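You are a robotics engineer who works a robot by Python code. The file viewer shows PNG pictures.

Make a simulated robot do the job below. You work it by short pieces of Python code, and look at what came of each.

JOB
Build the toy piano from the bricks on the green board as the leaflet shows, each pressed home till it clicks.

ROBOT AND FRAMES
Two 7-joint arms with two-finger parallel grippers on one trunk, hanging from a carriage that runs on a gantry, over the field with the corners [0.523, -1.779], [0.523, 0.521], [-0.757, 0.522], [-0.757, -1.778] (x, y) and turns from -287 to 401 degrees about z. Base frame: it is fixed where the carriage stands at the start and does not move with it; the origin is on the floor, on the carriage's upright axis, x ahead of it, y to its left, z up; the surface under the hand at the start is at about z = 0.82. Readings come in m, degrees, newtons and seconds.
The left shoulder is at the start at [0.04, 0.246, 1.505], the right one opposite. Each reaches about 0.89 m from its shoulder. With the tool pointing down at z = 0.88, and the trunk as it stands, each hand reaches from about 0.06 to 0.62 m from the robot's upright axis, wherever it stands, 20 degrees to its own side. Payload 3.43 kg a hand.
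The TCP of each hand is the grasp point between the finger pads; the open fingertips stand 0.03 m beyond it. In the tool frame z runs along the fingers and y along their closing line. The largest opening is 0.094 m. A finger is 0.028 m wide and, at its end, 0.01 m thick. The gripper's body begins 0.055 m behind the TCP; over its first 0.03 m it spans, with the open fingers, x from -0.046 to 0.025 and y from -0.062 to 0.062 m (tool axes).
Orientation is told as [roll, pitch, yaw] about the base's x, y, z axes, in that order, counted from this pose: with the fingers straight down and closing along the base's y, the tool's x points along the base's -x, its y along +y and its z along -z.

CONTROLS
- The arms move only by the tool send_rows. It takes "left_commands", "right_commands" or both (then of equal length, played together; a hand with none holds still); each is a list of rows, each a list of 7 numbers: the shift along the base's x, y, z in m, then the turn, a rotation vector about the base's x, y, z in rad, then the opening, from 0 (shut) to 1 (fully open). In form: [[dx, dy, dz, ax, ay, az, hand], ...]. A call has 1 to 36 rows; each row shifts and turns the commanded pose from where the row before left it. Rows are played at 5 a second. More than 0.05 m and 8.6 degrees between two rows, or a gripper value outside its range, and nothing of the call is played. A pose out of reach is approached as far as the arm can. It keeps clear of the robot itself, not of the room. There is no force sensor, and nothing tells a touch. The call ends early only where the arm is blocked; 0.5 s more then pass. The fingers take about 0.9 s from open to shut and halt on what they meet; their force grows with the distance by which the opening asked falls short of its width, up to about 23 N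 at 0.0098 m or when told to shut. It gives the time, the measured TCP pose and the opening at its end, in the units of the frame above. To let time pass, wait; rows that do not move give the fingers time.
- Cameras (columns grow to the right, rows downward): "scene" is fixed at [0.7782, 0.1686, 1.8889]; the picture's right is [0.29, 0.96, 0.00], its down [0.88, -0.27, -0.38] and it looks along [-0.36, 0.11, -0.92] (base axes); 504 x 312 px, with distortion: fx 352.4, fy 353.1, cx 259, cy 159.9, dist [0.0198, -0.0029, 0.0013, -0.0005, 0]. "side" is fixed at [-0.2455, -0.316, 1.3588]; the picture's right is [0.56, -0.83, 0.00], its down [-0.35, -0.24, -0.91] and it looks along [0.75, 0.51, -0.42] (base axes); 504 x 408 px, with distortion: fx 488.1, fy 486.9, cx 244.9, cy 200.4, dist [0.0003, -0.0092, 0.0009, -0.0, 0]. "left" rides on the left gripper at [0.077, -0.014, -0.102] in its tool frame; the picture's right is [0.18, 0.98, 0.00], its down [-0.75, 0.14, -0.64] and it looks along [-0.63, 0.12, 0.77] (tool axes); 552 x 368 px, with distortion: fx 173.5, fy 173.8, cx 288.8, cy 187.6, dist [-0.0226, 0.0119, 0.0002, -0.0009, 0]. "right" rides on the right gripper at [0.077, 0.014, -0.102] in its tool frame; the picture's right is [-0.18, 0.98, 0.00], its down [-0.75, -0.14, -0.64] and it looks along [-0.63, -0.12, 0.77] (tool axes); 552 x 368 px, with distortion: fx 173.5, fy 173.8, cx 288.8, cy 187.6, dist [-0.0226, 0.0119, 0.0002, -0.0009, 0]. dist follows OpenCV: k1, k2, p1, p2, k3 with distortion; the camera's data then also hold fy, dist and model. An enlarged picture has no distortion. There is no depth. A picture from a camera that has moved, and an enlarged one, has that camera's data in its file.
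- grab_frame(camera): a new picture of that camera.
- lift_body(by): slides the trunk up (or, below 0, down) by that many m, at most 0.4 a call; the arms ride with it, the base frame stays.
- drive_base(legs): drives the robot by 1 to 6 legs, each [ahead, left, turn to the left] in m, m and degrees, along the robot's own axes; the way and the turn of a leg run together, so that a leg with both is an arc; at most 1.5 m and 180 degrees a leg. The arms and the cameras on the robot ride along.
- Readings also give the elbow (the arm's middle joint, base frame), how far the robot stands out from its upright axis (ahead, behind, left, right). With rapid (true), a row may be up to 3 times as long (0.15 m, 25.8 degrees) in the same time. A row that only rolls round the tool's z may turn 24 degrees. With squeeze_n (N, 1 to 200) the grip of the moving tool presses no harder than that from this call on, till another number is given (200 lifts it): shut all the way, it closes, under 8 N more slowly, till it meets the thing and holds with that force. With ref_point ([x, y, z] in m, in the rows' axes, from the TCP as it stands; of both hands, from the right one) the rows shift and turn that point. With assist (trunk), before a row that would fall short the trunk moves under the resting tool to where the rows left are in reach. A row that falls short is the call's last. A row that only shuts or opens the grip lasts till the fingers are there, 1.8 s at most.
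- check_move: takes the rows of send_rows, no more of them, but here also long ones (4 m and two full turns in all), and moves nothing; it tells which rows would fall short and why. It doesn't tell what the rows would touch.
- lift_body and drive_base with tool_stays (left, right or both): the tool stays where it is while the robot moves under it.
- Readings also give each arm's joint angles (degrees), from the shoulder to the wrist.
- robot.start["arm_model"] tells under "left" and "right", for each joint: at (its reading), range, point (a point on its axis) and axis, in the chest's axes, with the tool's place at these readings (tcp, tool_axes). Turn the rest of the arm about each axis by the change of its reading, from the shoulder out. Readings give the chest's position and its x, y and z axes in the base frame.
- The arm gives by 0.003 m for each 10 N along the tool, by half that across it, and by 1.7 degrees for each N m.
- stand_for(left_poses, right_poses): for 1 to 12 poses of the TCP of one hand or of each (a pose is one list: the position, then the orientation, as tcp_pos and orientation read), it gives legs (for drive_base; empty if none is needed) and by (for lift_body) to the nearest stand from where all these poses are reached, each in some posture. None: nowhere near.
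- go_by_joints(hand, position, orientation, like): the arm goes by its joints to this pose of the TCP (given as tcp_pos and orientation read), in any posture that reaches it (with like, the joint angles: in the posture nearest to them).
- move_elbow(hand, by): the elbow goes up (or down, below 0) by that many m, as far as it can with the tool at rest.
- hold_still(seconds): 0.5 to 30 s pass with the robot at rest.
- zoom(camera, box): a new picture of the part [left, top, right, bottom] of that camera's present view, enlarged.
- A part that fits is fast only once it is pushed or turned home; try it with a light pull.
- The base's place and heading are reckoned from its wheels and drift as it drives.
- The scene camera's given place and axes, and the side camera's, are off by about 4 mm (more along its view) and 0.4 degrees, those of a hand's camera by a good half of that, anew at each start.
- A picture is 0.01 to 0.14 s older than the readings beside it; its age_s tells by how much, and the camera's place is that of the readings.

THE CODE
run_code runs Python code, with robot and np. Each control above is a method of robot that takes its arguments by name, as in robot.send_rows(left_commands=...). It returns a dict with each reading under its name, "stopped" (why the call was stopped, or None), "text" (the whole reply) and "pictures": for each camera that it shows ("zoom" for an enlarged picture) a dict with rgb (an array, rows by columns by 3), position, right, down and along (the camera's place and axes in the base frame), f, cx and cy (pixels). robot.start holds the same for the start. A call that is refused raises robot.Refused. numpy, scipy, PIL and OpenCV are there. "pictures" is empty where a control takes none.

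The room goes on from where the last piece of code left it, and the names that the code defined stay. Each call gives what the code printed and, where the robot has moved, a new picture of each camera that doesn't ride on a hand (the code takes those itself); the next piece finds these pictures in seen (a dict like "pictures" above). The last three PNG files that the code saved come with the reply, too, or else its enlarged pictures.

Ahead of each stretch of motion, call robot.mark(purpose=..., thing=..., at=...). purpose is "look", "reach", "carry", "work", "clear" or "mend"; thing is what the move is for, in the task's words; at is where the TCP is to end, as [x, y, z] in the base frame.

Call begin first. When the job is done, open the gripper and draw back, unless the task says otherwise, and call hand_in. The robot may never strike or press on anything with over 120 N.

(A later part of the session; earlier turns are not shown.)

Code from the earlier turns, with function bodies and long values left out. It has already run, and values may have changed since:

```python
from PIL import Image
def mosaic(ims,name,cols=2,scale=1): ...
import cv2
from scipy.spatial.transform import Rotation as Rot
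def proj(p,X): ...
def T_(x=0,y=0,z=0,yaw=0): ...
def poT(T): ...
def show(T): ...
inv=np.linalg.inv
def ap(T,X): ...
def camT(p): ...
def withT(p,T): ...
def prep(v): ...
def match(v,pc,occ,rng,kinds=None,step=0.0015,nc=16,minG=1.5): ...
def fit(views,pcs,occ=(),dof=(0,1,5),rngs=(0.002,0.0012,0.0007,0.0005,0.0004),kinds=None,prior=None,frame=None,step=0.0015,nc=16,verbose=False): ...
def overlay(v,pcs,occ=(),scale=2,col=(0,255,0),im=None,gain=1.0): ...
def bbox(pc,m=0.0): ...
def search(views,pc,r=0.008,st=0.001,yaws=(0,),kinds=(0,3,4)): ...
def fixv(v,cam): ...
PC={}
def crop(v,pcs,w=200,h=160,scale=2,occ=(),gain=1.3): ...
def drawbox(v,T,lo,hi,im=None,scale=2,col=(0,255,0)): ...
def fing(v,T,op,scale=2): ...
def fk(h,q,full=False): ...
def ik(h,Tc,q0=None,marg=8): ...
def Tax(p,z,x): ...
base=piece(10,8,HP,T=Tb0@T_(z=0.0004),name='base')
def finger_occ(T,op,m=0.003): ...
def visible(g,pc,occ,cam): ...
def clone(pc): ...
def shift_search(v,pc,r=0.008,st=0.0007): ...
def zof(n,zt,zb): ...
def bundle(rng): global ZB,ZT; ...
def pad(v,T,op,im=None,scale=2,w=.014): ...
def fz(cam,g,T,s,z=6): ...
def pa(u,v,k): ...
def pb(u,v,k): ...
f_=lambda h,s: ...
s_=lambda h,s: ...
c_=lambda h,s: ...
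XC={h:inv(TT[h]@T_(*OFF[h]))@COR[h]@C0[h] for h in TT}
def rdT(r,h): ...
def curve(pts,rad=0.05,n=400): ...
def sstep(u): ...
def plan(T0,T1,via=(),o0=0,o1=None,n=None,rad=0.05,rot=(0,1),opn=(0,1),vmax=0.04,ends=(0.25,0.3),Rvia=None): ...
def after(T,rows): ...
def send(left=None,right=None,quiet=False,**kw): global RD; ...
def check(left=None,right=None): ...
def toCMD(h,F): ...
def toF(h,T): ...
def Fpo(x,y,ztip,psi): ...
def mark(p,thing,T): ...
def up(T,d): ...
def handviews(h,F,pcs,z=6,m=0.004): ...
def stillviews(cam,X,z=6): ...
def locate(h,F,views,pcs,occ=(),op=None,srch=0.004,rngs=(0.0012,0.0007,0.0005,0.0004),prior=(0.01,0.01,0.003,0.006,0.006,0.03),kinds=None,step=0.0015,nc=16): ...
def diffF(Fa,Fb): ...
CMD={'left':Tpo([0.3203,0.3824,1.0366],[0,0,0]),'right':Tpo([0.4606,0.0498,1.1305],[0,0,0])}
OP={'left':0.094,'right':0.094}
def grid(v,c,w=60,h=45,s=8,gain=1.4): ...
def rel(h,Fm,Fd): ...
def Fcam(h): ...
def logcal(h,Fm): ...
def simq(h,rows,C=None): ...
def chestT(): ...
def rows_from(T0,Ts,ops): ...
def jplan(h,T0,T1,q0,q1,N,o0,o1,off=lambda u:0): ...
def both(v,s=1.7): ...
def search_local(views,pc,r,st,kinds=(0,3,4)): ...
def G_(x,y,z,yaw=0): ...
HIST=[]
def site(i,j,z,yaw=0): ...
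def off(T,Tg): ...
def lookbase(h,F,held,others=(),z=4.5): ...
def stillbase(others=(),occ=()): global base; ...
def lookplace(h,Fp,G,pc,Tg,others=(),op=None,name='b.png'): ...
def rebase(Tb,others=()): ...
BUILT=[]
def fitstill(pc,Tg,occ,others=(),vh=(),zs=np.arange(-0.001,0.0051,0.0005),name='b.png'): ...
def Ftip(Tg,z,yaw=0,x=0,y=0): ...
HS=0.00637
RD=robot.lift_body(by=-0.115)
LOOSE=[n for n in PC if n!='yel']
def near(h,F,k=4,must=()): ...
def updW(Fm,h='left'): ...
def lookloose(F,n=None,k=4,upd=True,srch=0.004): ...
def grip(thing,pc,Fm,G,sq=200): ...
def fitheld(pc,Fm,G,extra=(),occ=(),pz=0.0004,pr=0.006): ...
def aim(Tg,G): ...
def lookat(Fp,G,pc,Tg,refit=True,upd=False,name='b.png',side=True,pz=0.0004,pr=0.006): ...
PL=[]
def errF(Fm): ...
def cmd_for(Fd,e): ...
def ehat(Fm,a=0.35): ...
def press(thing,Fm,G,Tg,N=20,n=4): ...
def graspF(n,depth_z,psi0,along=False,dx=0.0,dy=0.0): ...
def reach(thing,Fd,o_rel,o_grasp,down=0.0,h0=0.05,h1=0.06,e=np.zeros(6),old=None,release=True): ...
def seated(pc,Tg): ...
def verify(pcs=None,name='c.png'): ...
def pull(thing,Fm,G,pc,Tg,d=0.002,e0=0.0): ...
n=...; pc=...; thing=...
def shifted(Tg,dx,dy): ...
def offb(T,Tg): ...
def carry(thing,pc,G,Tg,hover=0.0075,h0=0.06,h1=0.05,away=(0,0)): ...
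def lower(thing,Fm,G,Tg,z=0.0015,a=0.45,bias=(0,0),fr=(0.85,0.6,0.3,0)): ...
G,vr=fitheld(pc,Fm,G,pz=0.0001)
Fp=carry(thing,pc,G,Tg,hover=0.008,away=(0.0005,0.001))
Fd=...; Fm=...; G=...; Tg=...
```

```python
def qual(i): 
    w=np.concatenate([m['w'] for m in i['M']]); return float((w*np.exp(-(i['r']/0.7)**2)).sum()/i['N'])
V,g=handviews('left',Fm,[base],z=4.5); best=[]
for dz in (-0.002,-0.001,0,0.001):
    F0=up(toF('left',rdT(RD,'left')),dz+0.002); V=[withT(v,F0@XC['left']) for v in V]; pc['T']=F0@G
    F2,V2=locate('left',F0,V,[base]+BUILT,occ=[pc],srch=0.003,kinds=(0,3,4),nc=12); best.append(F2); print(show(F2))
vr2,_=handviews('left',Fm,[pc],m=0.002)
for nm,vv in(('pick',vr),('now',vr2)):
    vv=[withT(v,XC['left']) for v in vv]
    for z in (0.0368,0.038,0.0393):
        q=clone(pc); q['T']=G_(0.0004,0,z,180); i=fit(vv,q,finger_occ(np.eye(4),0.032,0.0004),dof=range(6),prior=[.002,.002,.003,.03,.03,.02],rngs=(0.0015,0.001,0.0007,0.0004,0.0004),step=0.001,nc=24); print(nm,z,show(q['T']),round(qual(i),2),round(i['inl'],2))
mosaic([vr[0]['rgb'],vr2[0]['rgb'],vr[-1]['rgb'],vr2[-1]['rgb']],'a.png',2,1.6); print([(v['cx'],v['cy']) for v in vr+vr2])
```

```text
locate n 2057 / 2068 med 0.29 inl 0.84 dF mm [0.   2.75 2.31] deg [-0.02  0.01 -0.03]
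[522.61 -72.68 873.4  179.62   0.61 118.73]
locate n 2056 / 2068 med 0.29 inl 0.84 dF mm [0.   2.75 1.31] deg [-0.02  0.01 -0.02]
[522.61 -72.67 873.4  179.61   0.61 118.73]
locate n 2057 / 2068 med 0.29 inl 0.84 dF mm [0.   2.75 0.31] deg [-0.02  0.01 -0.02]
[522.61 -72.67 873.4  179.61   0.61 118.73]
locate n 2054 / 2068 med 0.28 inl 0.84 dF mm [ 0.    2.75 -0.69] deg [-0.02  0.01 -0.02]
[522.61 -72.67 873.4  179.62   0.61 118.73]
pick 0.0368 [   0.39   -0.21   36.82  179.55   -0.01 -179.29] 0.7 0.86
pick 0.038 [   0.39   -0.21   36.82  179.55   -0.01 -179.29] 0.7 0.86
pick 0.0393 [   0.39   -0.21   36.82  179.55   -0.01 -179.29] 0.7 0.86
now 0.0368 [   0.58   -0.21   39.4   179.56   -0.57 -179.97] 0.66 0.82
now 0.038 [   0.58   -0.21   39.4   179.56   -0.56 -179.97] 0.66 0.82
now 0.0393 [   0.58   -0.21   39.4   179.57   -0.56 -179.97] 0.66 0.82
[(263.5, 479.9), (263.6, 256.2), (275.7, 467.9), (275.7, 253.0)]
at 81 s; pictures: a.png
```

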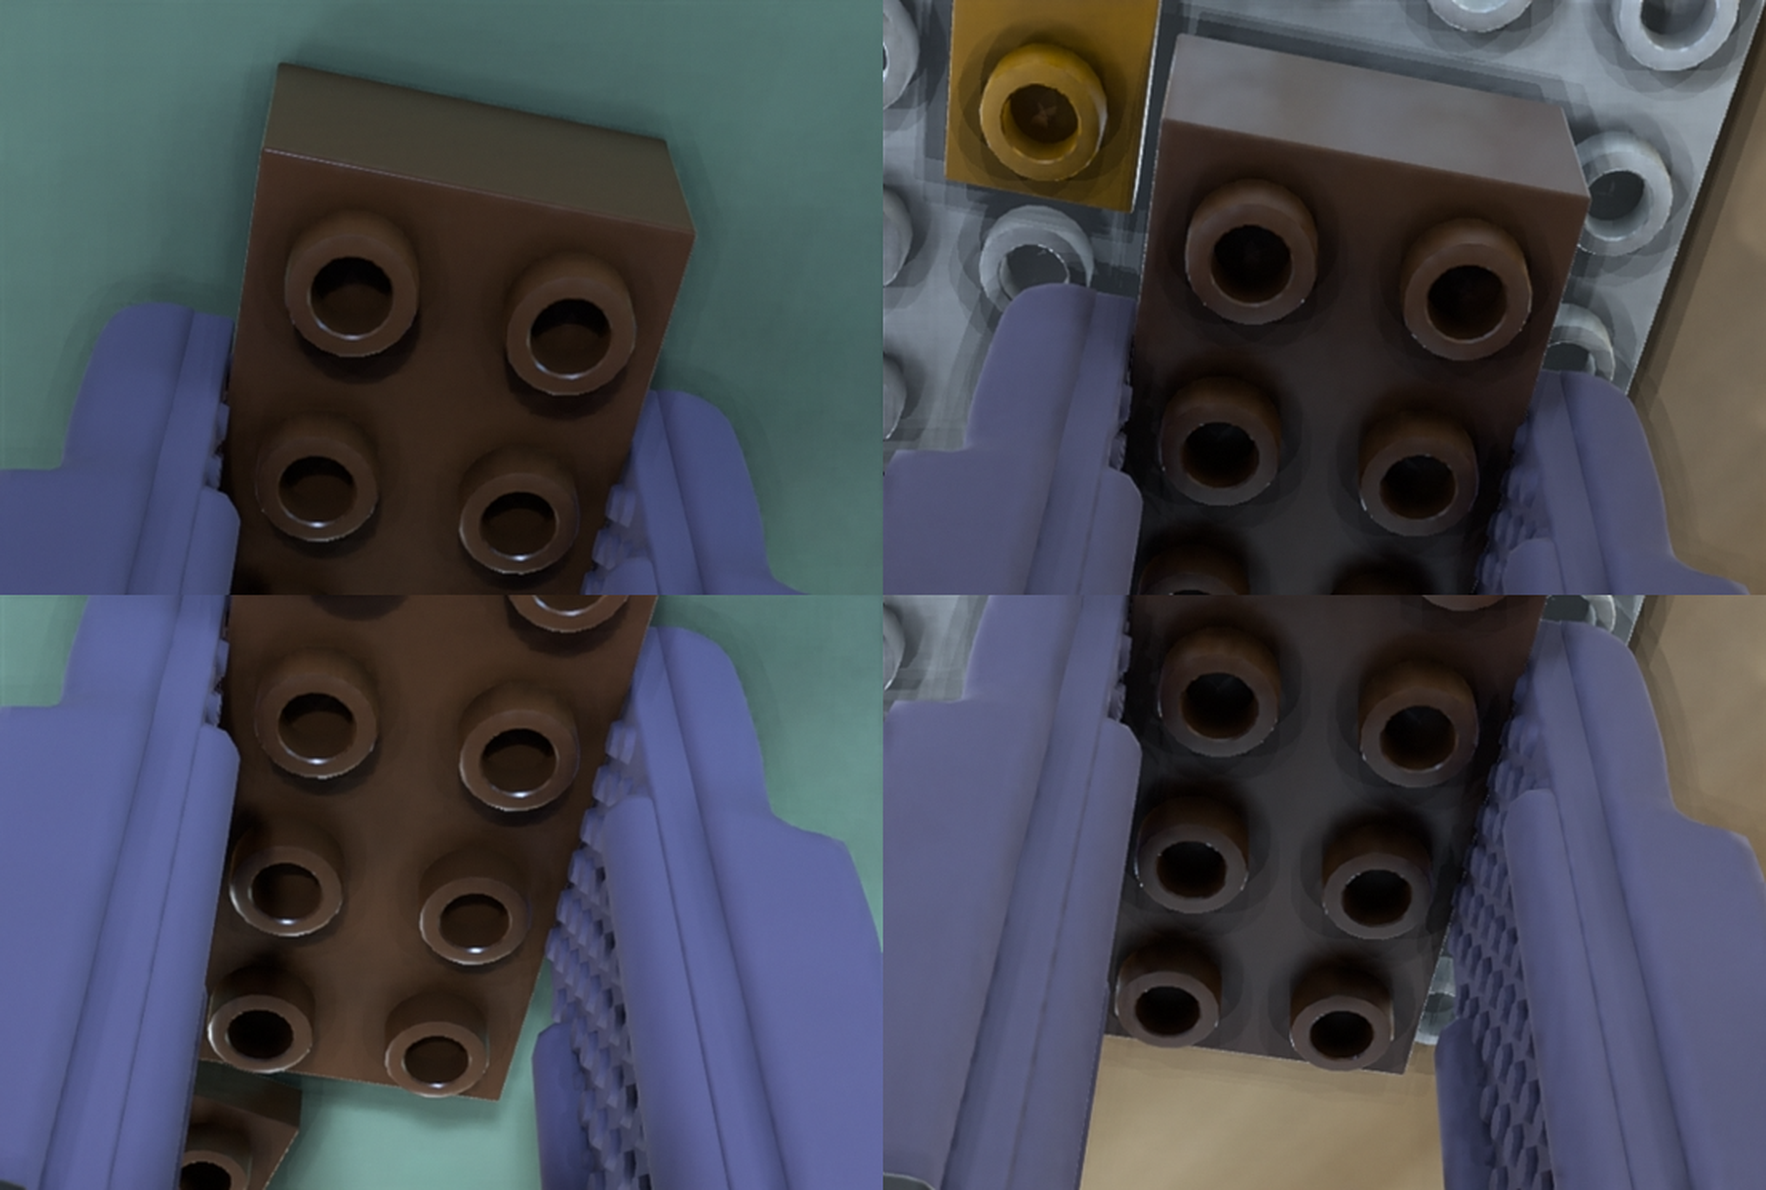

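```python
def lookbase(h,F,held,others=(),z=4.5):
    V,g=handviews(h,F,[base],z=z); out=[]; G=inv(F)@held['T'] if held else None
    import io,contextlib
    for dz in (0,0.002,-0.002,0.004):
        F0=up(F,dz); V0=[withT(v,F0@XC[h]) for v in V]; oc=[]
        if held: hq=clone(held); hq['T']=F0@G; oc=[hq]
        qs=[clone(p) for p in [base]+list(others)]; oc=finger_occ(F0,RD[h+'_opening'])+oc
        # coarse shift search on visible edges only
        best=None; g_=np.arange(-0.004,0.0041,0.0005); d=np.array([[a,b,0] for a in g_ for b in g_]); s=0
        for v in V0:
            ms=[match(v,q,qs+oc,0.0004,(0,3,4),0.003,8,minG=-1) for q in qs]; ms=[m for m in ms if m and len(m['P'])]
            if not ms: continue
            X=np.concatenate([ap(m['pc']['T'],m['P']) for m in ms]); nn=np.concatenate([m['n'] for m in ms])
            if '_gx' not in v:
                gg=cv2.GaussianBlur(prep(v),(0,0),1.0); v['_gx']=cv2.Sobel(gg,cv2.CV_32F,1,0)/8; v['_gy']=cv2.Sobel(gg,cv2.CV_32F,0,1)/8
            qq=proj(v,(X[None]+d[:,None]).reshape(-1,3)).reshape(len(d),-1,2).astype(np.float32)
            gx=cv2.remap(v['_gx'],qq[...,0],qq[...,1],cv2.INTER_LINEAR); gy=cv2.remap(v['_gy'],qq[...,0],qq[...,1],cv2.INTER_LINEAR)
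            s=s+np.sqrt(np.linalg.norm(gx*nn[None,:,0,None]+gy*nn[None,:,1,None],axis=2)).sum(1)
        for q in qs: q['T'][:3,3]+=d[np.argmax(s)]
        i=fit(V0,qs,oc,dof=range(6),rngs=(0.0012,0.0008,0.0005,0.0004),prior=[0.01,0.01,0.004,0.008,0.008,0.03],kinds=(0,3,4),nc=12)
        out.append((i['inl'],base['T']@inv(qs[0]['T'])@F0,i['n']))
        if i['inl']>0.79: break
    inl,Fm,n=max(out,key=lambda o:o[0]); print('hand: inl',round(inl,2),'n',n,'tries',len(out),'dF',diffF(F,Fm)); logcal(h,Fm); return Fm
def fitheld(pc,Fm,G,extra=(),occ=(),pz=0.003,pr=0.02,dzs=(0,0.0015,0.003,-0.0015,-0.003)):
    op=RD['left_opening']; pc['T']=Fm@G; vr,_=handviews('left',Fm,[pc],m=0.003); oc=finger_occ(Fm,op+0.0015,0.0004)+list(occ); out=[]
    for dz in dzs:
        q=clone(pc); q['T']=Fm@T_(0,0,dz)@G
        i=fit(vr+list(extra),q,oc,dof=(0,1,2,3,4) if pc['rnd'] else range(6),prior=[.002,.002,pz,pr,pr,.01],rngs=(0.0012,0.0008,0.0005,0.0004),step=0.001,nc=20)
        out.append((qual(i),q,i))
    s,q,i=max(out,key=lambda o:o[0]); pc['T']=q['T']; G=inv(Fm)@pc['T']; print('held',show(G),'n',i['n'],'inl',round(i['inl'],2),'q',[round(o[0],2) for o in out],'sd',i['sd'].round(2)); return G,vr
def lookat(Fp,G,pc,Tg,refit=True,upd=False,name='b.png',side=True,**kw):
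    pc['T']=Fp@G
    Tb,_=stillbase(BUILT,occ=finger_occ(Fp,RD['left_opening'],0.005)+[pc]); D=rebase(Tb); Tg=D@Tg
    Fm=lookbase('left',Fp,pc,BUILT); pc['T']=Fm@G
    if upd: updW(Fm)
    sv=stillviews('side',bbox(pc),7)
    if refit: G,vr=fitheld(pc,Fm,G,sv if side else (),[base]+BUILT,**kw)
    else: vr,_=handviews('left',Fm,[ap(pc['T'],[0,0,pc['h']/2])])
    print('OFF (base axes)',offb(pc['T'],Tg),'e',errF(Fm))
    oc=finger_occ(Fm,RD['left_opening']+0.0015,0.0004)
    mosaic([overlay(vr[0],[pc,base]+BUILT,oc,scale=1.5,gain=1.5),overlay(sv[0],[pc],oc+[base]+BUILT,scale=1.5,gain=1.3)],name,2)
    return Fm,G,Tg
Fm,G,Tg=lookat(best[0],G,pc,Tg)
```

```text
base moved (side) [-0.01  0.   -0.  ] inl 0.91
hand: inl 0.84 n 2120 tries 1 dF [-0.02  0.03  0.01 -0.01 -0.01 -0.  ]
held [   0.6    -0.27   39.42  179.44   -0.66 -179.96] n 933 inl 0.85 q [0.65, 0.65, 0.16, 0.65, 0.18] sd [0.02 0.03 0.03 0.09 0.04 0.03]
OFF (base axes) [ 0.66  1.51  4.17 -0.17  0.03  0.51] e [ 1.79  0.88  4.81  0.1   0.41 -0.22]
at 81 s; pictures: b.png
```

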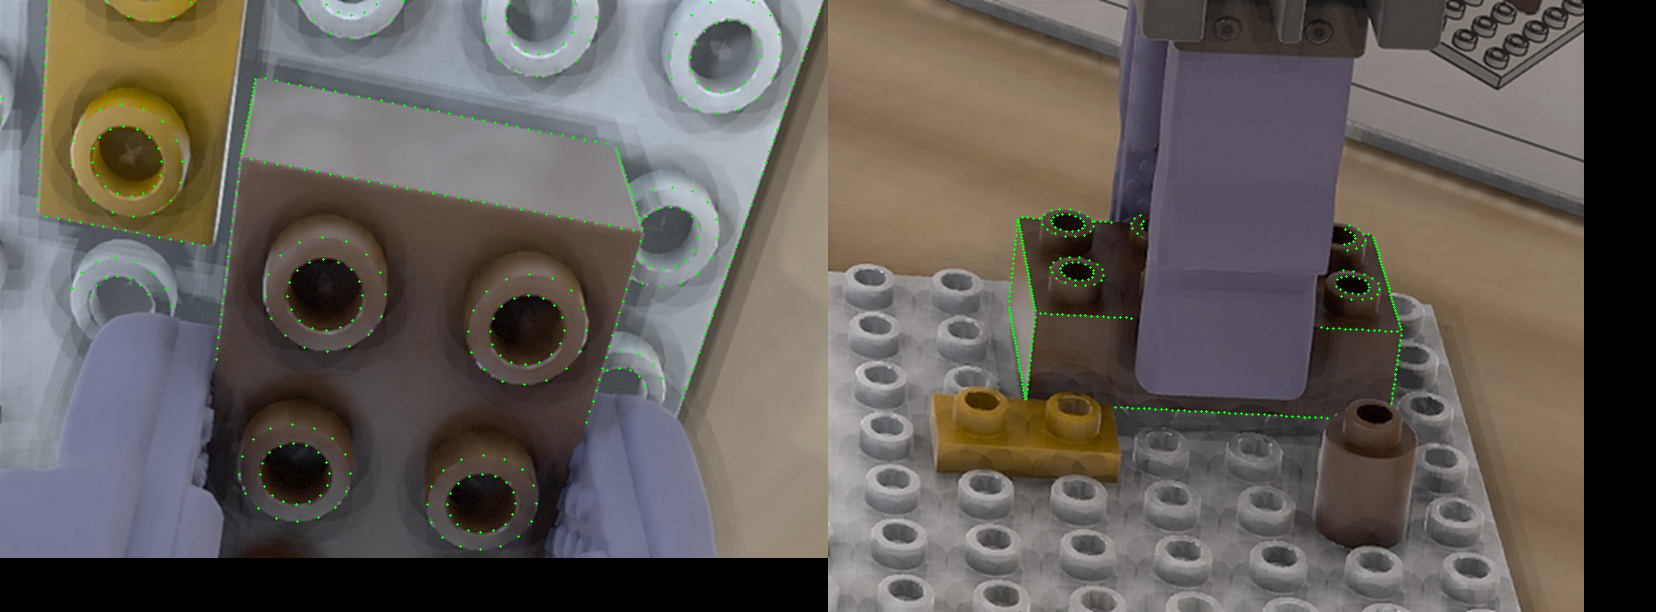

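```python
def slide(thing,Fm,G,Tg,load=0.002,k=1.1,e0=-0.4):
    o=offb(Fm@G,Tg); dv=base['T'][:3,:3]@np.array([-o[0],-o[1],0])/1000*k; dz=(errF(Fm)[2]-e0)/1000-load
    T1=up(CMD['left'],dz); Td=T1.copy(); c=(Fm@G)[:3,3]-Fm[:3,3]; Rz=Rot.from_euler('z',-o[5],degrees=True).as_matrix()
    Td[:3,3]+=dv+c-Rz@c; Td[:3,:3]=Rz@Td[:3,:3]
    rows=plan(T1,Td,o0=0,n=3); rows[0,2]+=dz; mark('work',thing,Td); send(left=rows); HIST.append(RD)
    Fp=Fm.copy(); Fp[:3,3]+=dv+[0,0,-0.001]; Fp[:3,:3]=Rz@Fp[:3,:3]; return Fp
Fp=slide(thing,Fm,G,Tg); Fm,G,Tg=lookat(Fp,G,pc,Tg,dzs=(0,-0.0015))
```

```text
left t 81.7 pos [0.5246, -0.0738, 0.8703] err mm [ 3.3 -2.  -0.7] deg [ 0.14  0.19 -0.28] op 0.0304 q [  69.   -2. -106.   49.  -64.   -7.  105.]
base moved (side) [0.01 0.   0.  ] inl 0.92
hand: inl 0.84 n 2207 tries 1 dF [ 1.54 -0.03  1.02 -0.04 -0.21  0.07]
held [   0.62   -0.28   39.4   179.42   -0.74 -179.96] n 938 inl 0.86 q [0.65, 0.65] sd [0.02 0.03 0.03 0.09 0.04 0.03]
OFF (base axes) [ 0.74  1.3   4.21 -0.03 -0.01  0.07] e [ 3.34  0.85  1.62  0.06  0.2  -0.15]
at 82 s; pictures: scene, side, b.png
```

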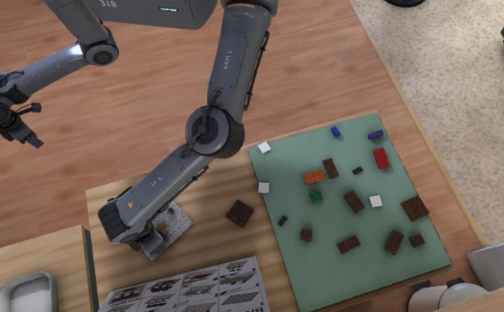

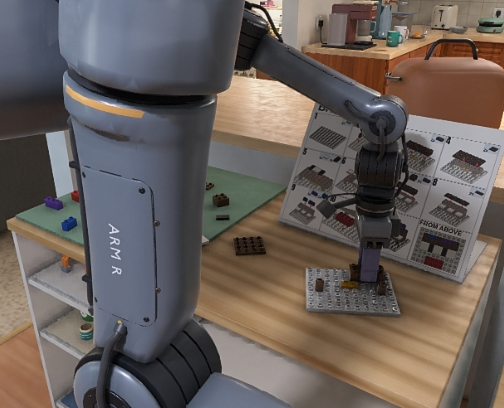

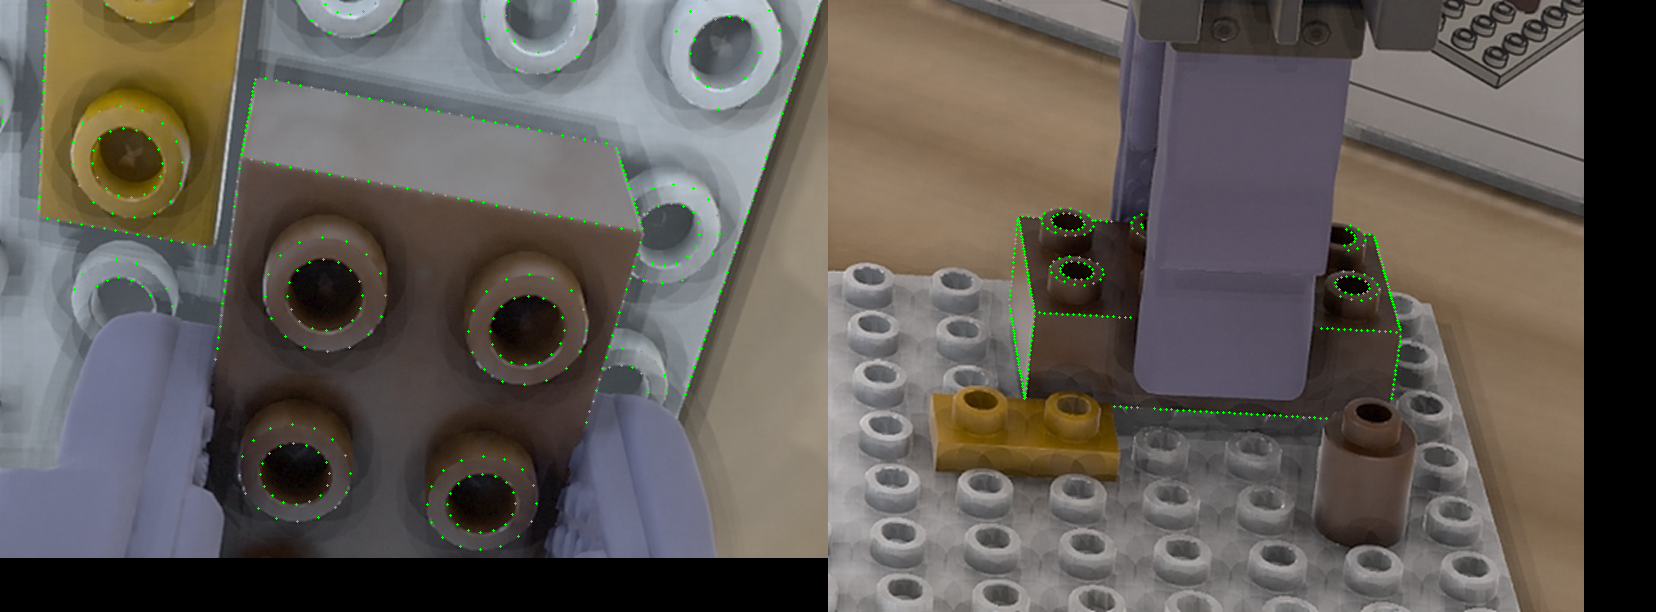

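```python
Fp=slide(thing,Fm,G,Tg,load=0.0013,k=0.7); Fm,G,Tg=lookat(Fp,G,pc,Tg,dzs=(0,-0.0015))
```

```text
left t 82.5 pos [0.5201, -0.073, 0.8693] err mm [-0.1 -1.2 -2.4] deg [ 0.1   0.05 -0.21] op 0.0304 q [  69.   -1. -106.   50.  -64.   -8.  105.]
base moved (side) [ 0.24 -0.38 -0.01] inl 0.52
hand: inl 0.84 n 2101 tries 1 dF [-0.91 -0.34  0.07 -0.11 -0.17 -0.03]
held [   0.5    -0.24   39.61  179.5    -0.69 -179.95] n 796 inl 0.72 q [0.47, 0.47] sd [0.03 0.04 0.04 0.1  0.05 0.03]
OFF (base axes) [ 0.09 -0.07  3.07  0.16 -0.24 -0.04] e [ 2.43  0.51 -0.04 -0.04  0.03 -0.18]
at 83 s; pictures: scene, side, b.png
```

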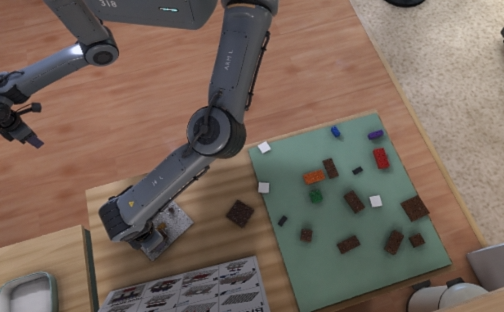

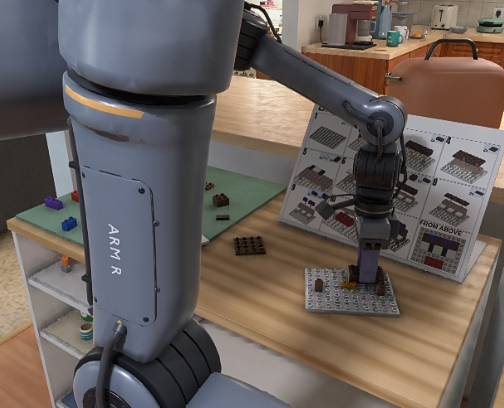

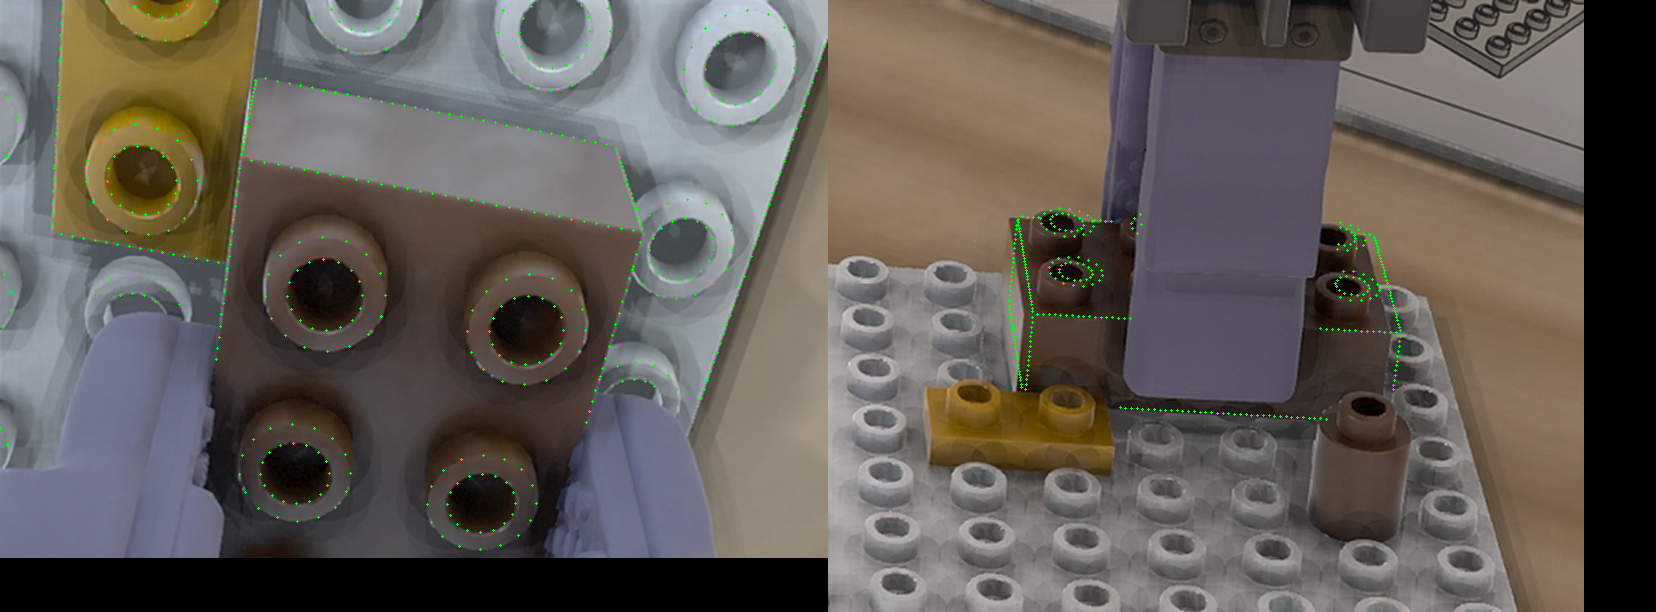

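```python
def shiftsearch(V,qs,oc,r=0.005,st=0.0005,yaws=(0,)):
    g_=np.arange(-r,r+1e-9,st); d=np.array([[a,b,0] for a in g_ for b in g_]); data=[]
    for v in V:
        ms=[match(v,q,qs+list(oc),0.0004,(0,3,4),0.003,8,minG=-1) for q in qs]; ms=[m for m in ms if m and len(m['P'])]
        if not ms: continue
        if '_gx' not in v:
            gg=cv2.GaussianBlur(prep(v),(0,0),1.0); v['_gx']=cv2.Sobel(gg,cv2.CV_32F,1,0)/8; v['_gy']=cv2.Sobel(gg,cv2.CV_32F,0,1)/8
        data.append((v,np.concatenate([ap(m['pc']['T'],m['P']) for m in ms]),np.concatenate([m['n'] for m in ms])))
    best=(-1,None); T0=qs[0]['T'].copy()
    for y in yaws:
        D=T0@T_(yaw=y)@inv(T0); s=0
        for v,X,nn in data:
            qq=proj(v,(ap(D,X)[None]+d[:,None]).reshape(-1,3)).reshape(len(d),-1,2).astype(np.float32)
            gx=cv2.remap(v['_gx'],qq[...,0],qq[...,1],cv2.INTER_LINEAR); gy=cv2.remap(v['_gy'],qq[...,0],qq[...,1],cv2.INTER_LINEAR)
            s=s+np.sqrt(np.linalg.norm(gx*nn[None,:,0,None]+gy*nn[None,:,1,None],axis=2)).sum(1)
        if s.max()>best[0]: best=(s.max(),T_(*d[s.argmax()])@D)
    for q in qs: q['T']=best[1]@q['T']
def stillbase(others=(),occ=()):
    V=stillviews('side',np.concatenate([bbox(p) for p in [base]+list(others)])); out=[]
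    for k in range(2):
        qs=[clone(base)]+[clone(o) for o in others]
        if k: shiftsearch(V,qs,occ,0.006,0.0005,(-1,0,1))
        i=fit(V,qs,list(occ),dof=(0,1,5),kinds=(0,3,4),nc=12,rngs=(0.0012,0.0006,0.0004)); out.append((i['inl'],qs[0]['T']))
        if i['inl']>0.8: break
    inl,T=max(out,key=lambda o:o[0]); print('base moved (side)',show(inv(base['T'])@T)[[0,1,5]],'inl',round(inl,2)); return T,V
Tb,_=stillbase(BUILT,occ=finger_occ(Fm,0.032,0.005)+[pc]); D=rebase(Tb); Tg=D@Tg; Fm=D@Fm; print('e',errF(Fm))
def press(thing,Fm,G,Tg,N=20,n=4,e0=-0.4):
    z=off(Fm@G,Tg)[2]/1000; e=(errF(Fm)[2]-e0)/1000
    Td=up(CMD['left'],-(z-e)-0.0003*N); rows=plan(CMD['left'],Td,o0=OP['left'],n=n,ends=(0.1,0.3)); mark('work',thing,Td); send(left=rows); HIST.append(RD); return up(Fm,-z)
Fp=press(thing,Fm,G,Tg,N=24); Fm,G,Tg=lookat(Fp,G,pc,Tg)
```

```text
base moved (side) [-1.7  -0.88  0.01] inl 0.91
e [ 0.85  1.6  -0.04 -0.04  0.03 -0.17]
left t 83.5 pos [0.5203, -0.0722, 0.8661] err mm [ 0.1 -0.4  4.3] deg [ 0.4   0.33 -0.21] op 0.0304 q [  68.   -2. -106.   49.  -64.   -7.  104.]
base moved (side) [0.09 0.08 0.01] inl 0.92
hand: inl 0.83 n 2009 tries 1 dF [ 0.32 -0.2   0.3   0.23  0.25  0.  ]
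held [   0.6    -0.3    39.47  179.39   -0.77 -179.96] n 907 inl 0.84 q [0.65, 0.65, 0.17, 0.65, 0.17] sd [0.03 0.03 0.03 0.09 0.04 0.03]
OFF (base axes) [ 0.01 -0.1   0.44 -0.07  0.16 -0.04] e [ 1.18  1.41  7.1   0.19  0.28 -0.16]
at 84 s; pictures: scene, side, b.png
```

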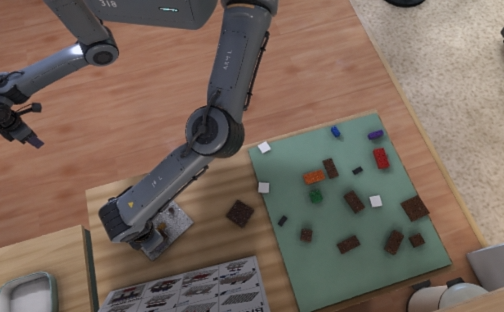

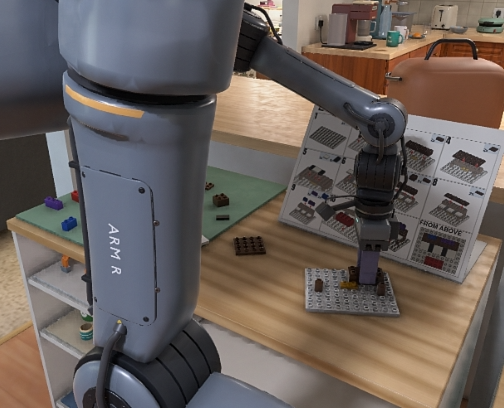

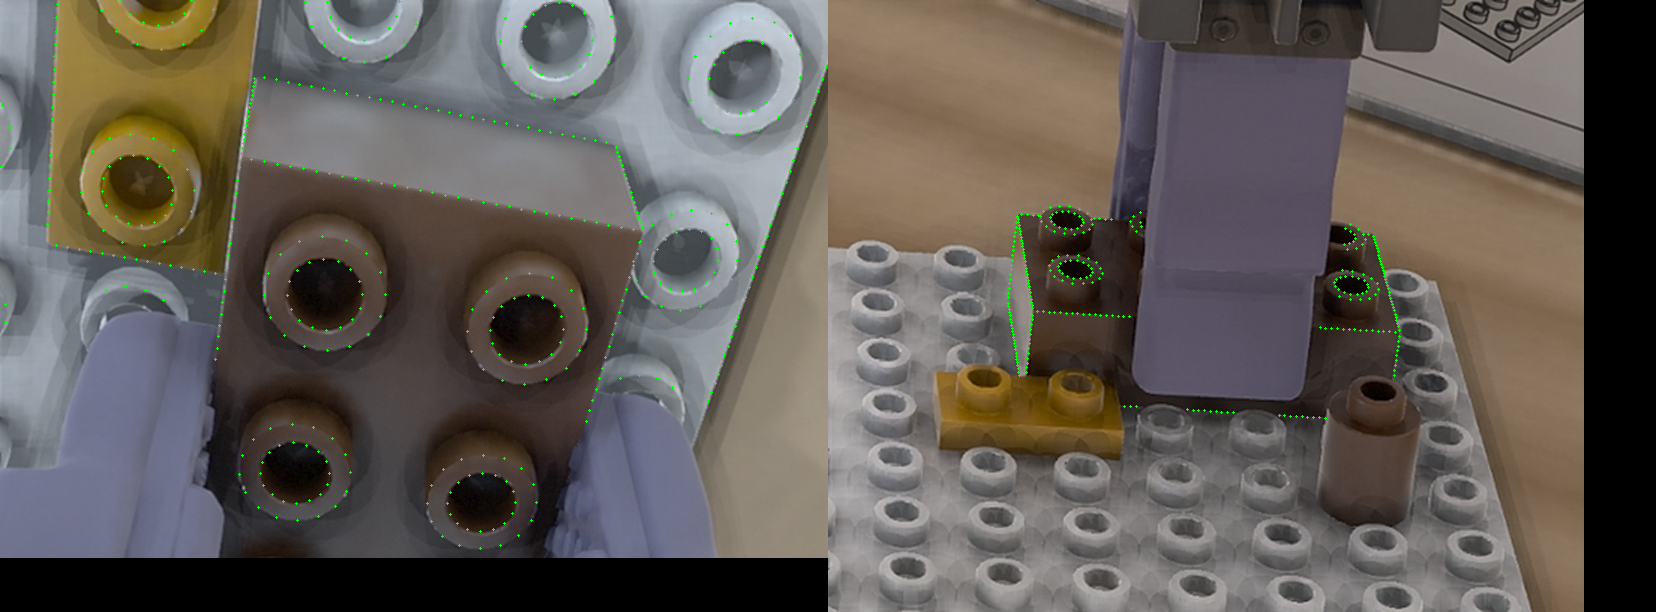

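```python
Fp=press(thing,Fm,G,Tg,N=36,n=2); Fm,G,Tg=lookat(Fp,G,pc,Tg)
```

```text
left t 84.2 pos [0.5198, -0.0729, 0.8644] err mm [-0.4 -1.1  6.3] deg [ 0.31  0.28 -0.21] op 0.0308 q [  68.   -2. -106.   48.  -64.   -7.  104.]
base moved (side) [0.04 0.01 0.  ] inl 0.92
hand: inl 0.83 n 1989 tries 3 dF [ 0.28 -0.42 -1.97 -0.01 -0.04 -0.03]
held [   1.09   -0.39   37.55  179.04   -0.72 -179.94] n 932 inl 0.84 q [0.64, 0.29, 0.19, 0.64, 0.64] sd [0.03 0.03 0.03 0.08 0.04 0.03]
OFF (base axes) [-0.02 -0.16 -0.07 -0.38  0.08 -0.09] e [ 1.45  0.98  8.43  0.18  0.23 -0.2 ]
at 84 s; pictures: scene, side, b.png
```

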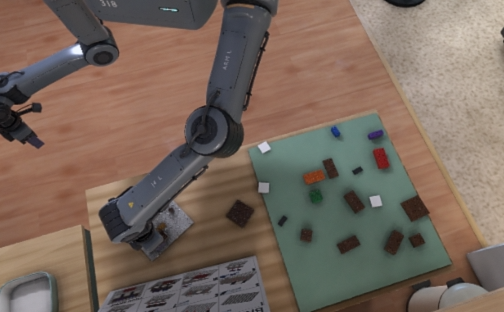

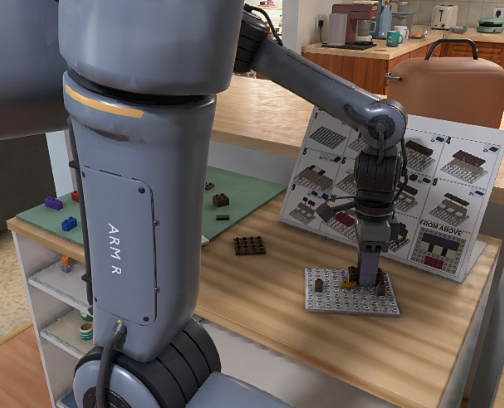

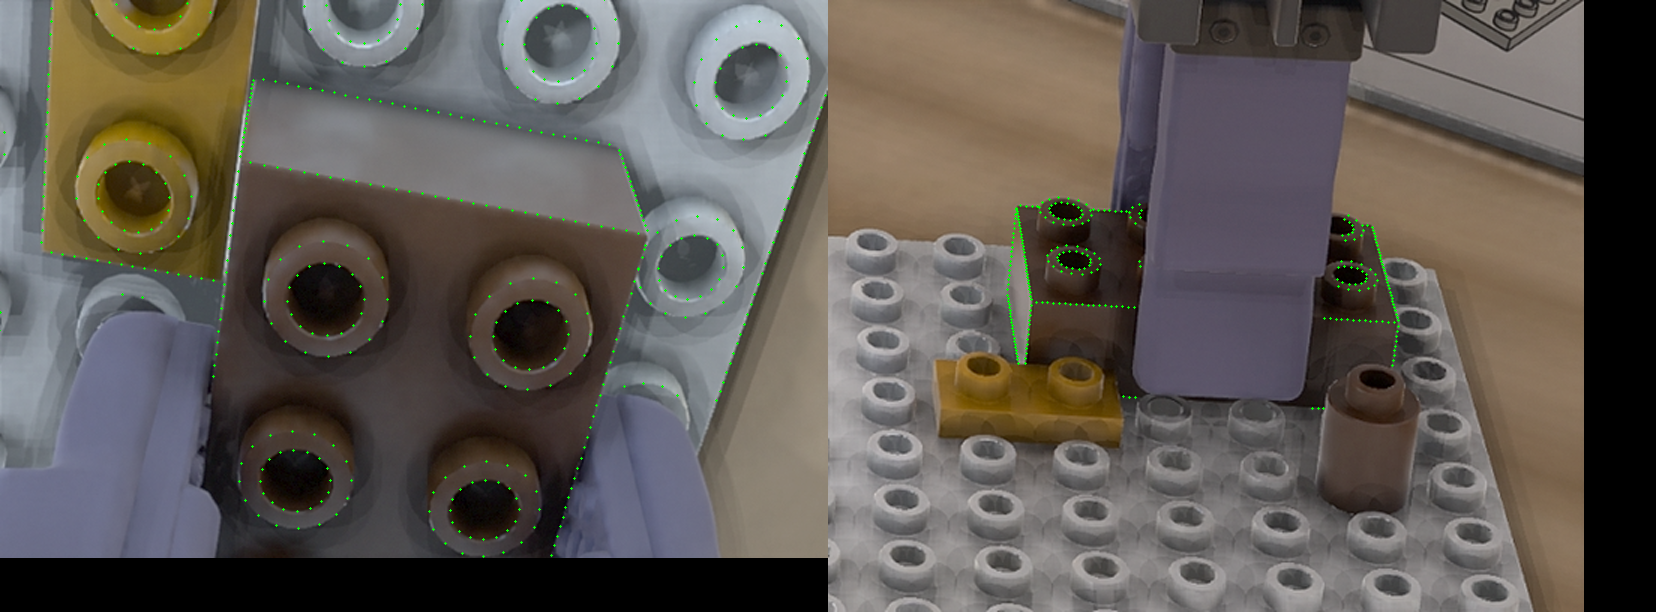

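```python
def pull(thing,Fm,G,pc,Tg,d=0.0015,e0=-0.4):
    e=(errF(Fm)[2]-e0)/1000; Td=up(CMD['left'],e+d); rows=plan(CMD['left'],Td,o0=OP['left'],n=3); mark('work',thing,Td); send(left=rows); HIST.append(RD)
    pc['T']=Fm@G; F2=lookbase('left',Fm,pc,BUILT); G2,_=fitheld(pc,F2,G,(),[base]+BUILT,dzs=(0,0.0015) if not pc['rnd'] else (0,)); o=offb(F2@G2,Tg)
    sv=stillviews('side',bbox(base)); qs=[clone(base)]+[clone(o_) for o_ in BUILT]; oc=finger_occ(Fm,RD['left_opening'],0.005)+[pc]; out=[]
    for dz in (0,0.0015,0.003):
        qs=[clone(base)]+[clone(o_) for o_ in BUILT]
        for q in qs: q['T']=up(q['T'],dz)
        shiftsearch(sv,qs,oc,0.002,0.0005)
        i=fit(sv,qs,oc,dof=range(6),kinds=(0,3,4),nc=12,rngs=(0.0012,0.0006,0.0004),prior=[.003,.003,.003,.03,.03,.02]); out.append((i['inl'],qs[0]['T']))
        if i['inl']>0.88: break
    inl,T=max(out,key=lambda o:o[0]); D=T@inv(base['T']); rise=((D@Tg)[2,3]-Tg[2,3])*1000; print('PULL: part on base',o,'base rose',round(rise,2),'inl',round(inl,2))
    return o,rise
def nextpick(n_,thing_,dz,psi,o_rel,o_grasp,down,along=False,dx=0.0,dy=0.0,ver=None,**kw):
    global n,thing,pc,Fd,Fm,G,V
    old=thing; Fd=graspF(n_,dz,psi,along,dx,dy)
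    if reach(thing_,Fd,o_rel,o_grasp,down=down,old=old,**kw):
        n=n_; thing=thing_; pc=PC[n]; verify(ver); Fm,V=lookloose(Fd,n); G=inv(Fm)@pc['T']; print('in F',show(G),'elbow',RD['left_elbow'])
        Image.fromarray(overlay(V[0],pc,scale=1.3,gain=1.6)).save('d.png'); return True
o,rise=pull(thing,Fm,G,pc,Tg)
if o[2]<0.35:
    seated(pc,Tg); nextpick('b24b','brown 2x4 brick',0.0075,13,0.040,0.044,max(rise,0)/1000+0.0005)
```

```text
left t 85.2 pos [0.518, -0.072, 0.8652] err mm [-2.2 -0.2 -3.2] deg [-0.04  0.09 -0.21] op 0.0304 q [  68.   -1. -106.   50.  -64.   -8.  105.]
hand: inl 0.83 n 1900 tries 1 dF [ 0.03  0.01 -0.06 -0.02  0.02 -0.01]
held [   1.11   -0.34   37.52  179.12   -0.73 -179.95] n 576 inl 0.79 q [0.61, 0.61] sd [0.05 0.04 0.06 0.1  0.06 0.04]
PULL: part on base [-0.03 -0.1  -0.09 -0.33  0.09 -0.08] base rose 2.01 inl 0.91
25 every row is in reach
left t 91.4 pos [0.5836, 0.5266, 0.8662] err mm [-0.1 -0.4 -3. ] deg [-0.19 -0.05 -0.33] op 0.0437 q [ 55.  78. -98.  82. -47.  -1. 132.]
base [473.81 -58.43 823.45   0.     0.   -61.73] [-1.51 -1.68  0.07] 0.96
b24a seat [ 0.02 -0.17  0.01 -0.33  0.07  0.02] n 1872 inl 0.94
locate n 649 / 649 med 0.32 inl 0.81 dF mm [ 0.23 -0.04  0.06] deg [-0.18 -0.11 -0.27]
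arm error [ 0.15 -0.02  0.05 -0.18 -0.11 -0.26] W [ 2.4   2.19 -0.8  -0.04]
in F [   0.26    0.22   37.56 -179.8    -0.06  179.73] elbow [0.3896, 0.6021, 1.3288]
at 91 s; pictures: scene, side, c.png, d.png
```

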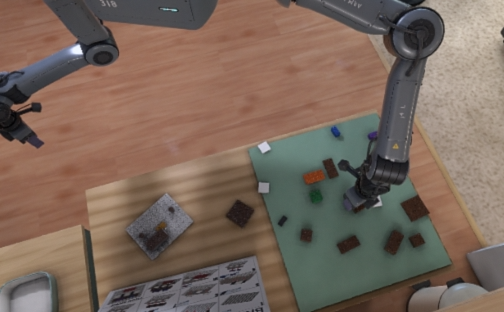

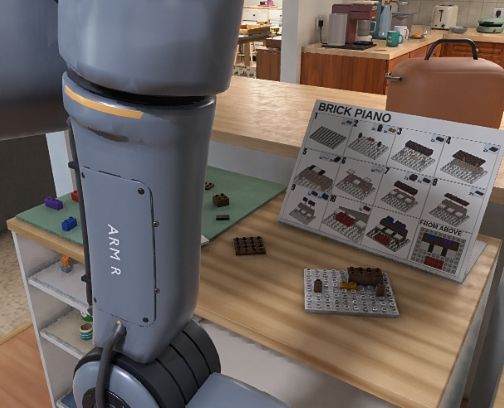

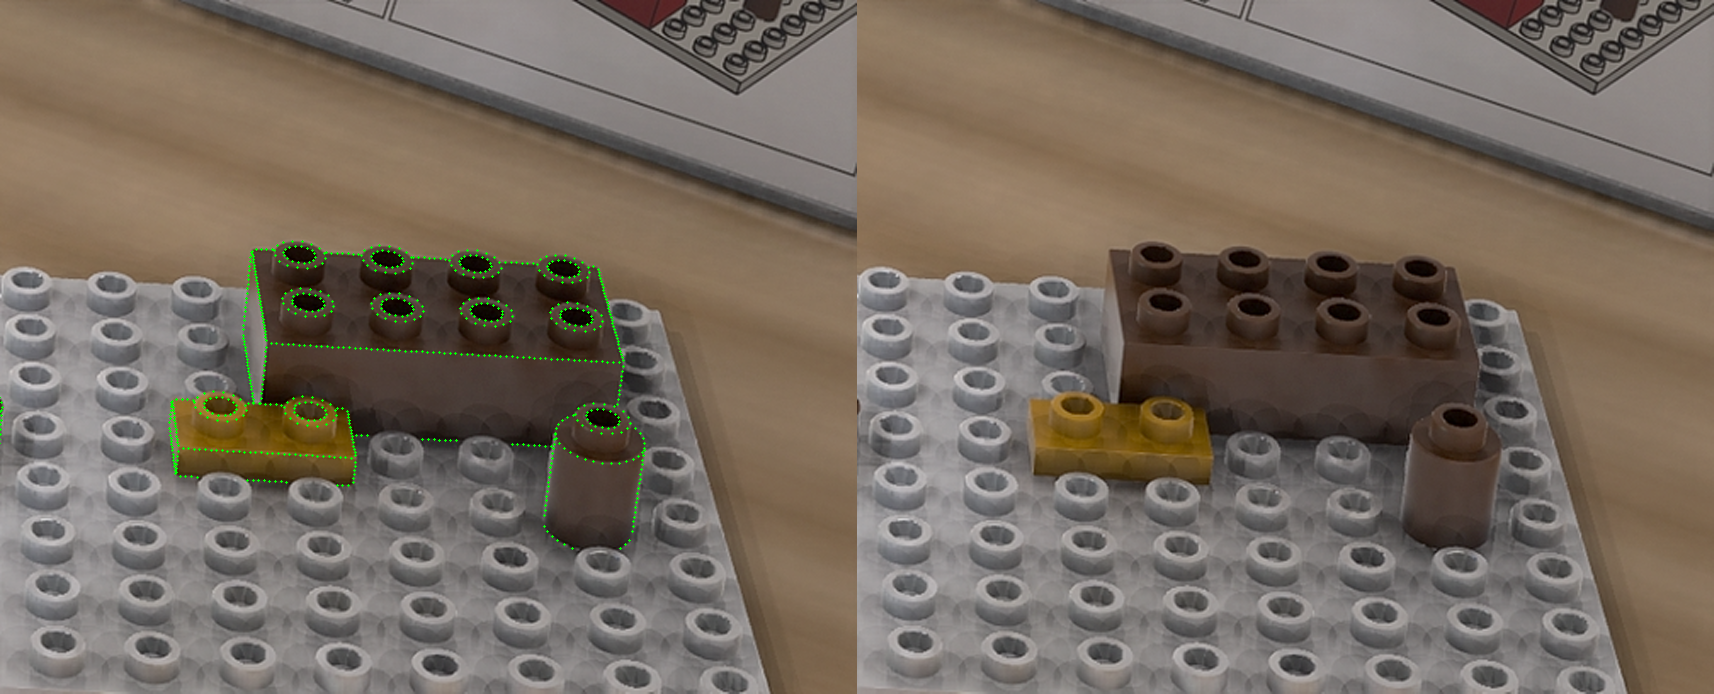

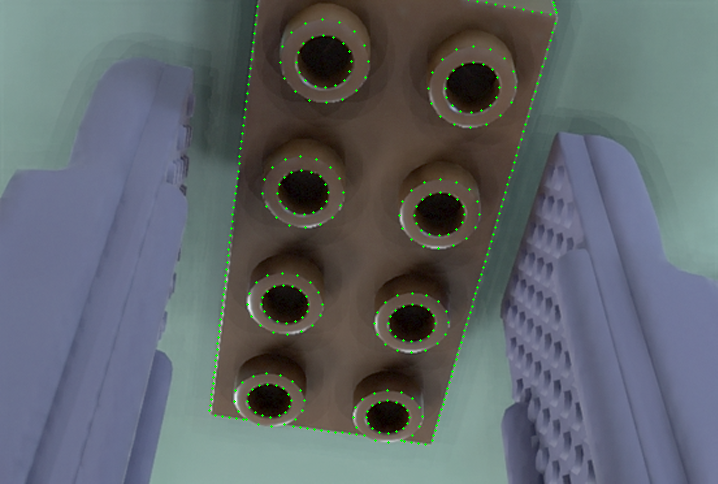

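```python
def take_and_hover(Tg0,away,hover=0.009,sq=200,h0=0.06,h1=0.05):
    global G,Tg,Fm,Fp
    G=grip(thing,pc,Fm,G,sq); G,vr=fitheld(pc,Fm,G,pz=0.0002,pr=0.006,dzs=(0,)); LOOSE.remove(n)
    Tg=min((Tg0@T_(yaw=a) for a in ((0,90,180,270) if pc['nx']==pc['ny'] else (0,180))),key=lambda T:abs((poT(T@inv(G))[1][2]-PSI0+180)%360-180))
    Fp=carry(thing,pc,G,Tg,hover=hover,away=away,h0=h0,h1=h1)
    if Fp is None: return None
    Fm,G,Tg=lookat(Fp,G,pc,Tg,upd=False,name='a.png'); o=offb(Fm@G,Tg)
    if o[2]>4.6: updW(Fm); PL.append((CMD['left'].copy(),Fm.copy()))
    return o
PSI0=-62
o=take_and_hover(site(2.5,1.5,HS),(-0.003,0.001),hover=0.0095)
```

```text
left t 92.6 pos [0.5836, 0.5265, 0.8662] err mm [-0.1 -0.5 -3. ] deg [-0.19 -0.05 -0.33] op 0.0306 q [ 55.  78. -98.  82. -47.  -1. 132.]
held [  0.15  -0.18  37.65 179.88   0.03 179.89] n 615 inl 0.8 q [0.6] sd [0.05 0.04 0.06 0.1  0.06 0.03]
22 every row is in reach
left t 97.5 pos [0.4872, -0.0128, 0.873] err mm [-1.3 -1.7 -3.6] deg [0.01 0.28 0.  ] op 0.0306 q [  67.   12. -102.   72.  -67.  -16.  112.]
base moved (side) [-0.01 -0.03  0.02] inl 0.89
hand: inl 0.85 n 1615 tries 1 dF [-0.35  0.16 -1.2   0.03  0.13 -0.02]
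held [   0.2    -0.24   37.63  179.65    0.05 -179.94] n 968 inl 0.79 q [0.6, 0.6, 0.2, 0.6, 0.15] sd [0.02 0.03 0.03 0.09 0.04 0.03]
OFF (base axes) [-3.4   0.68  8.32 -0.33  0.08 -0.21] e [-0.06  0.91 -1.63 -0.04  0.22  0.  ]
arm error [-0.05  0.81 -1.45 -0.04  0.22  0.  ] W [ 2.42  2.07 -0.62 -0.04]
at 97 s; pictures: scene, side, a.png
```

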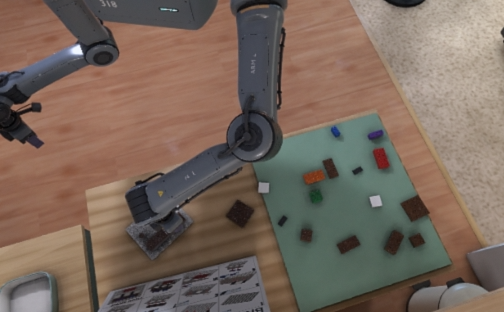

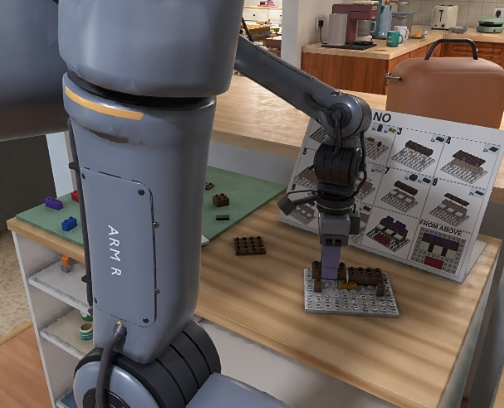

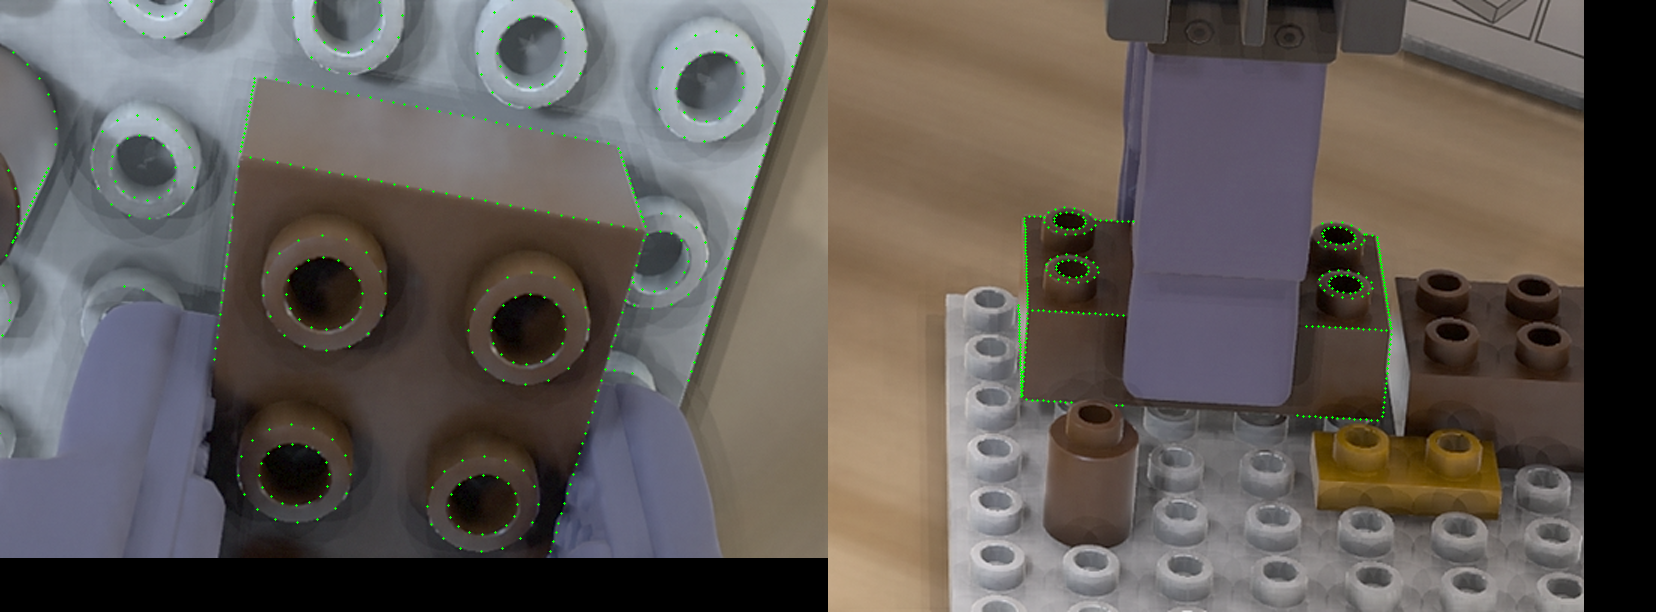

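```python
Fd=lower(thing,Fm,G,Tg,z=0.002,bias=(0.0003,0.0001),fr=(0.92,0.8,0.55,0.25,0)); Fm,G,Tg=lookat(up(Fd,0.0015),G,pc,Tg,dzs=(0,-0.0015))
```

```text
e [-0.05  0.81 -1.45 -0.04  0.22  0.  ] ehat [ 0.1   0.75 -0.94 -0.05  0.19  0.01]
left t 98.7 pos [0.49, -0.0146, 0.8683] err mm [ 0.6  0.  -1.5] deg [-0.16  0.3  -0.3 ] op 0.0306 q [  67.   11. -103.   70.  -66.  -16.  111.]
base moved (side) [ 0.21  0.05 -0.06] inl 0.9
hand: inl 0.86 n 1437 tries 1 dF [ 1.55  1.49  0.74 -0.15 -0.01 -0.22]
held [   0.13   -0.22   37.69  179.67    0.08 -179.95] n 950 inl 0.83 q [0.62, 0.62] sd [0.02 0.04 0.03 0.09 0.04 0.03]
OFF (base axes) [-0.37  2.08  4.18 -0.04 -0.16 -0.15] e [ 1.65  2.24  1.3  -0.19  0.18 -0.21]
at 99 s; pictures: scene, side, b.png
```

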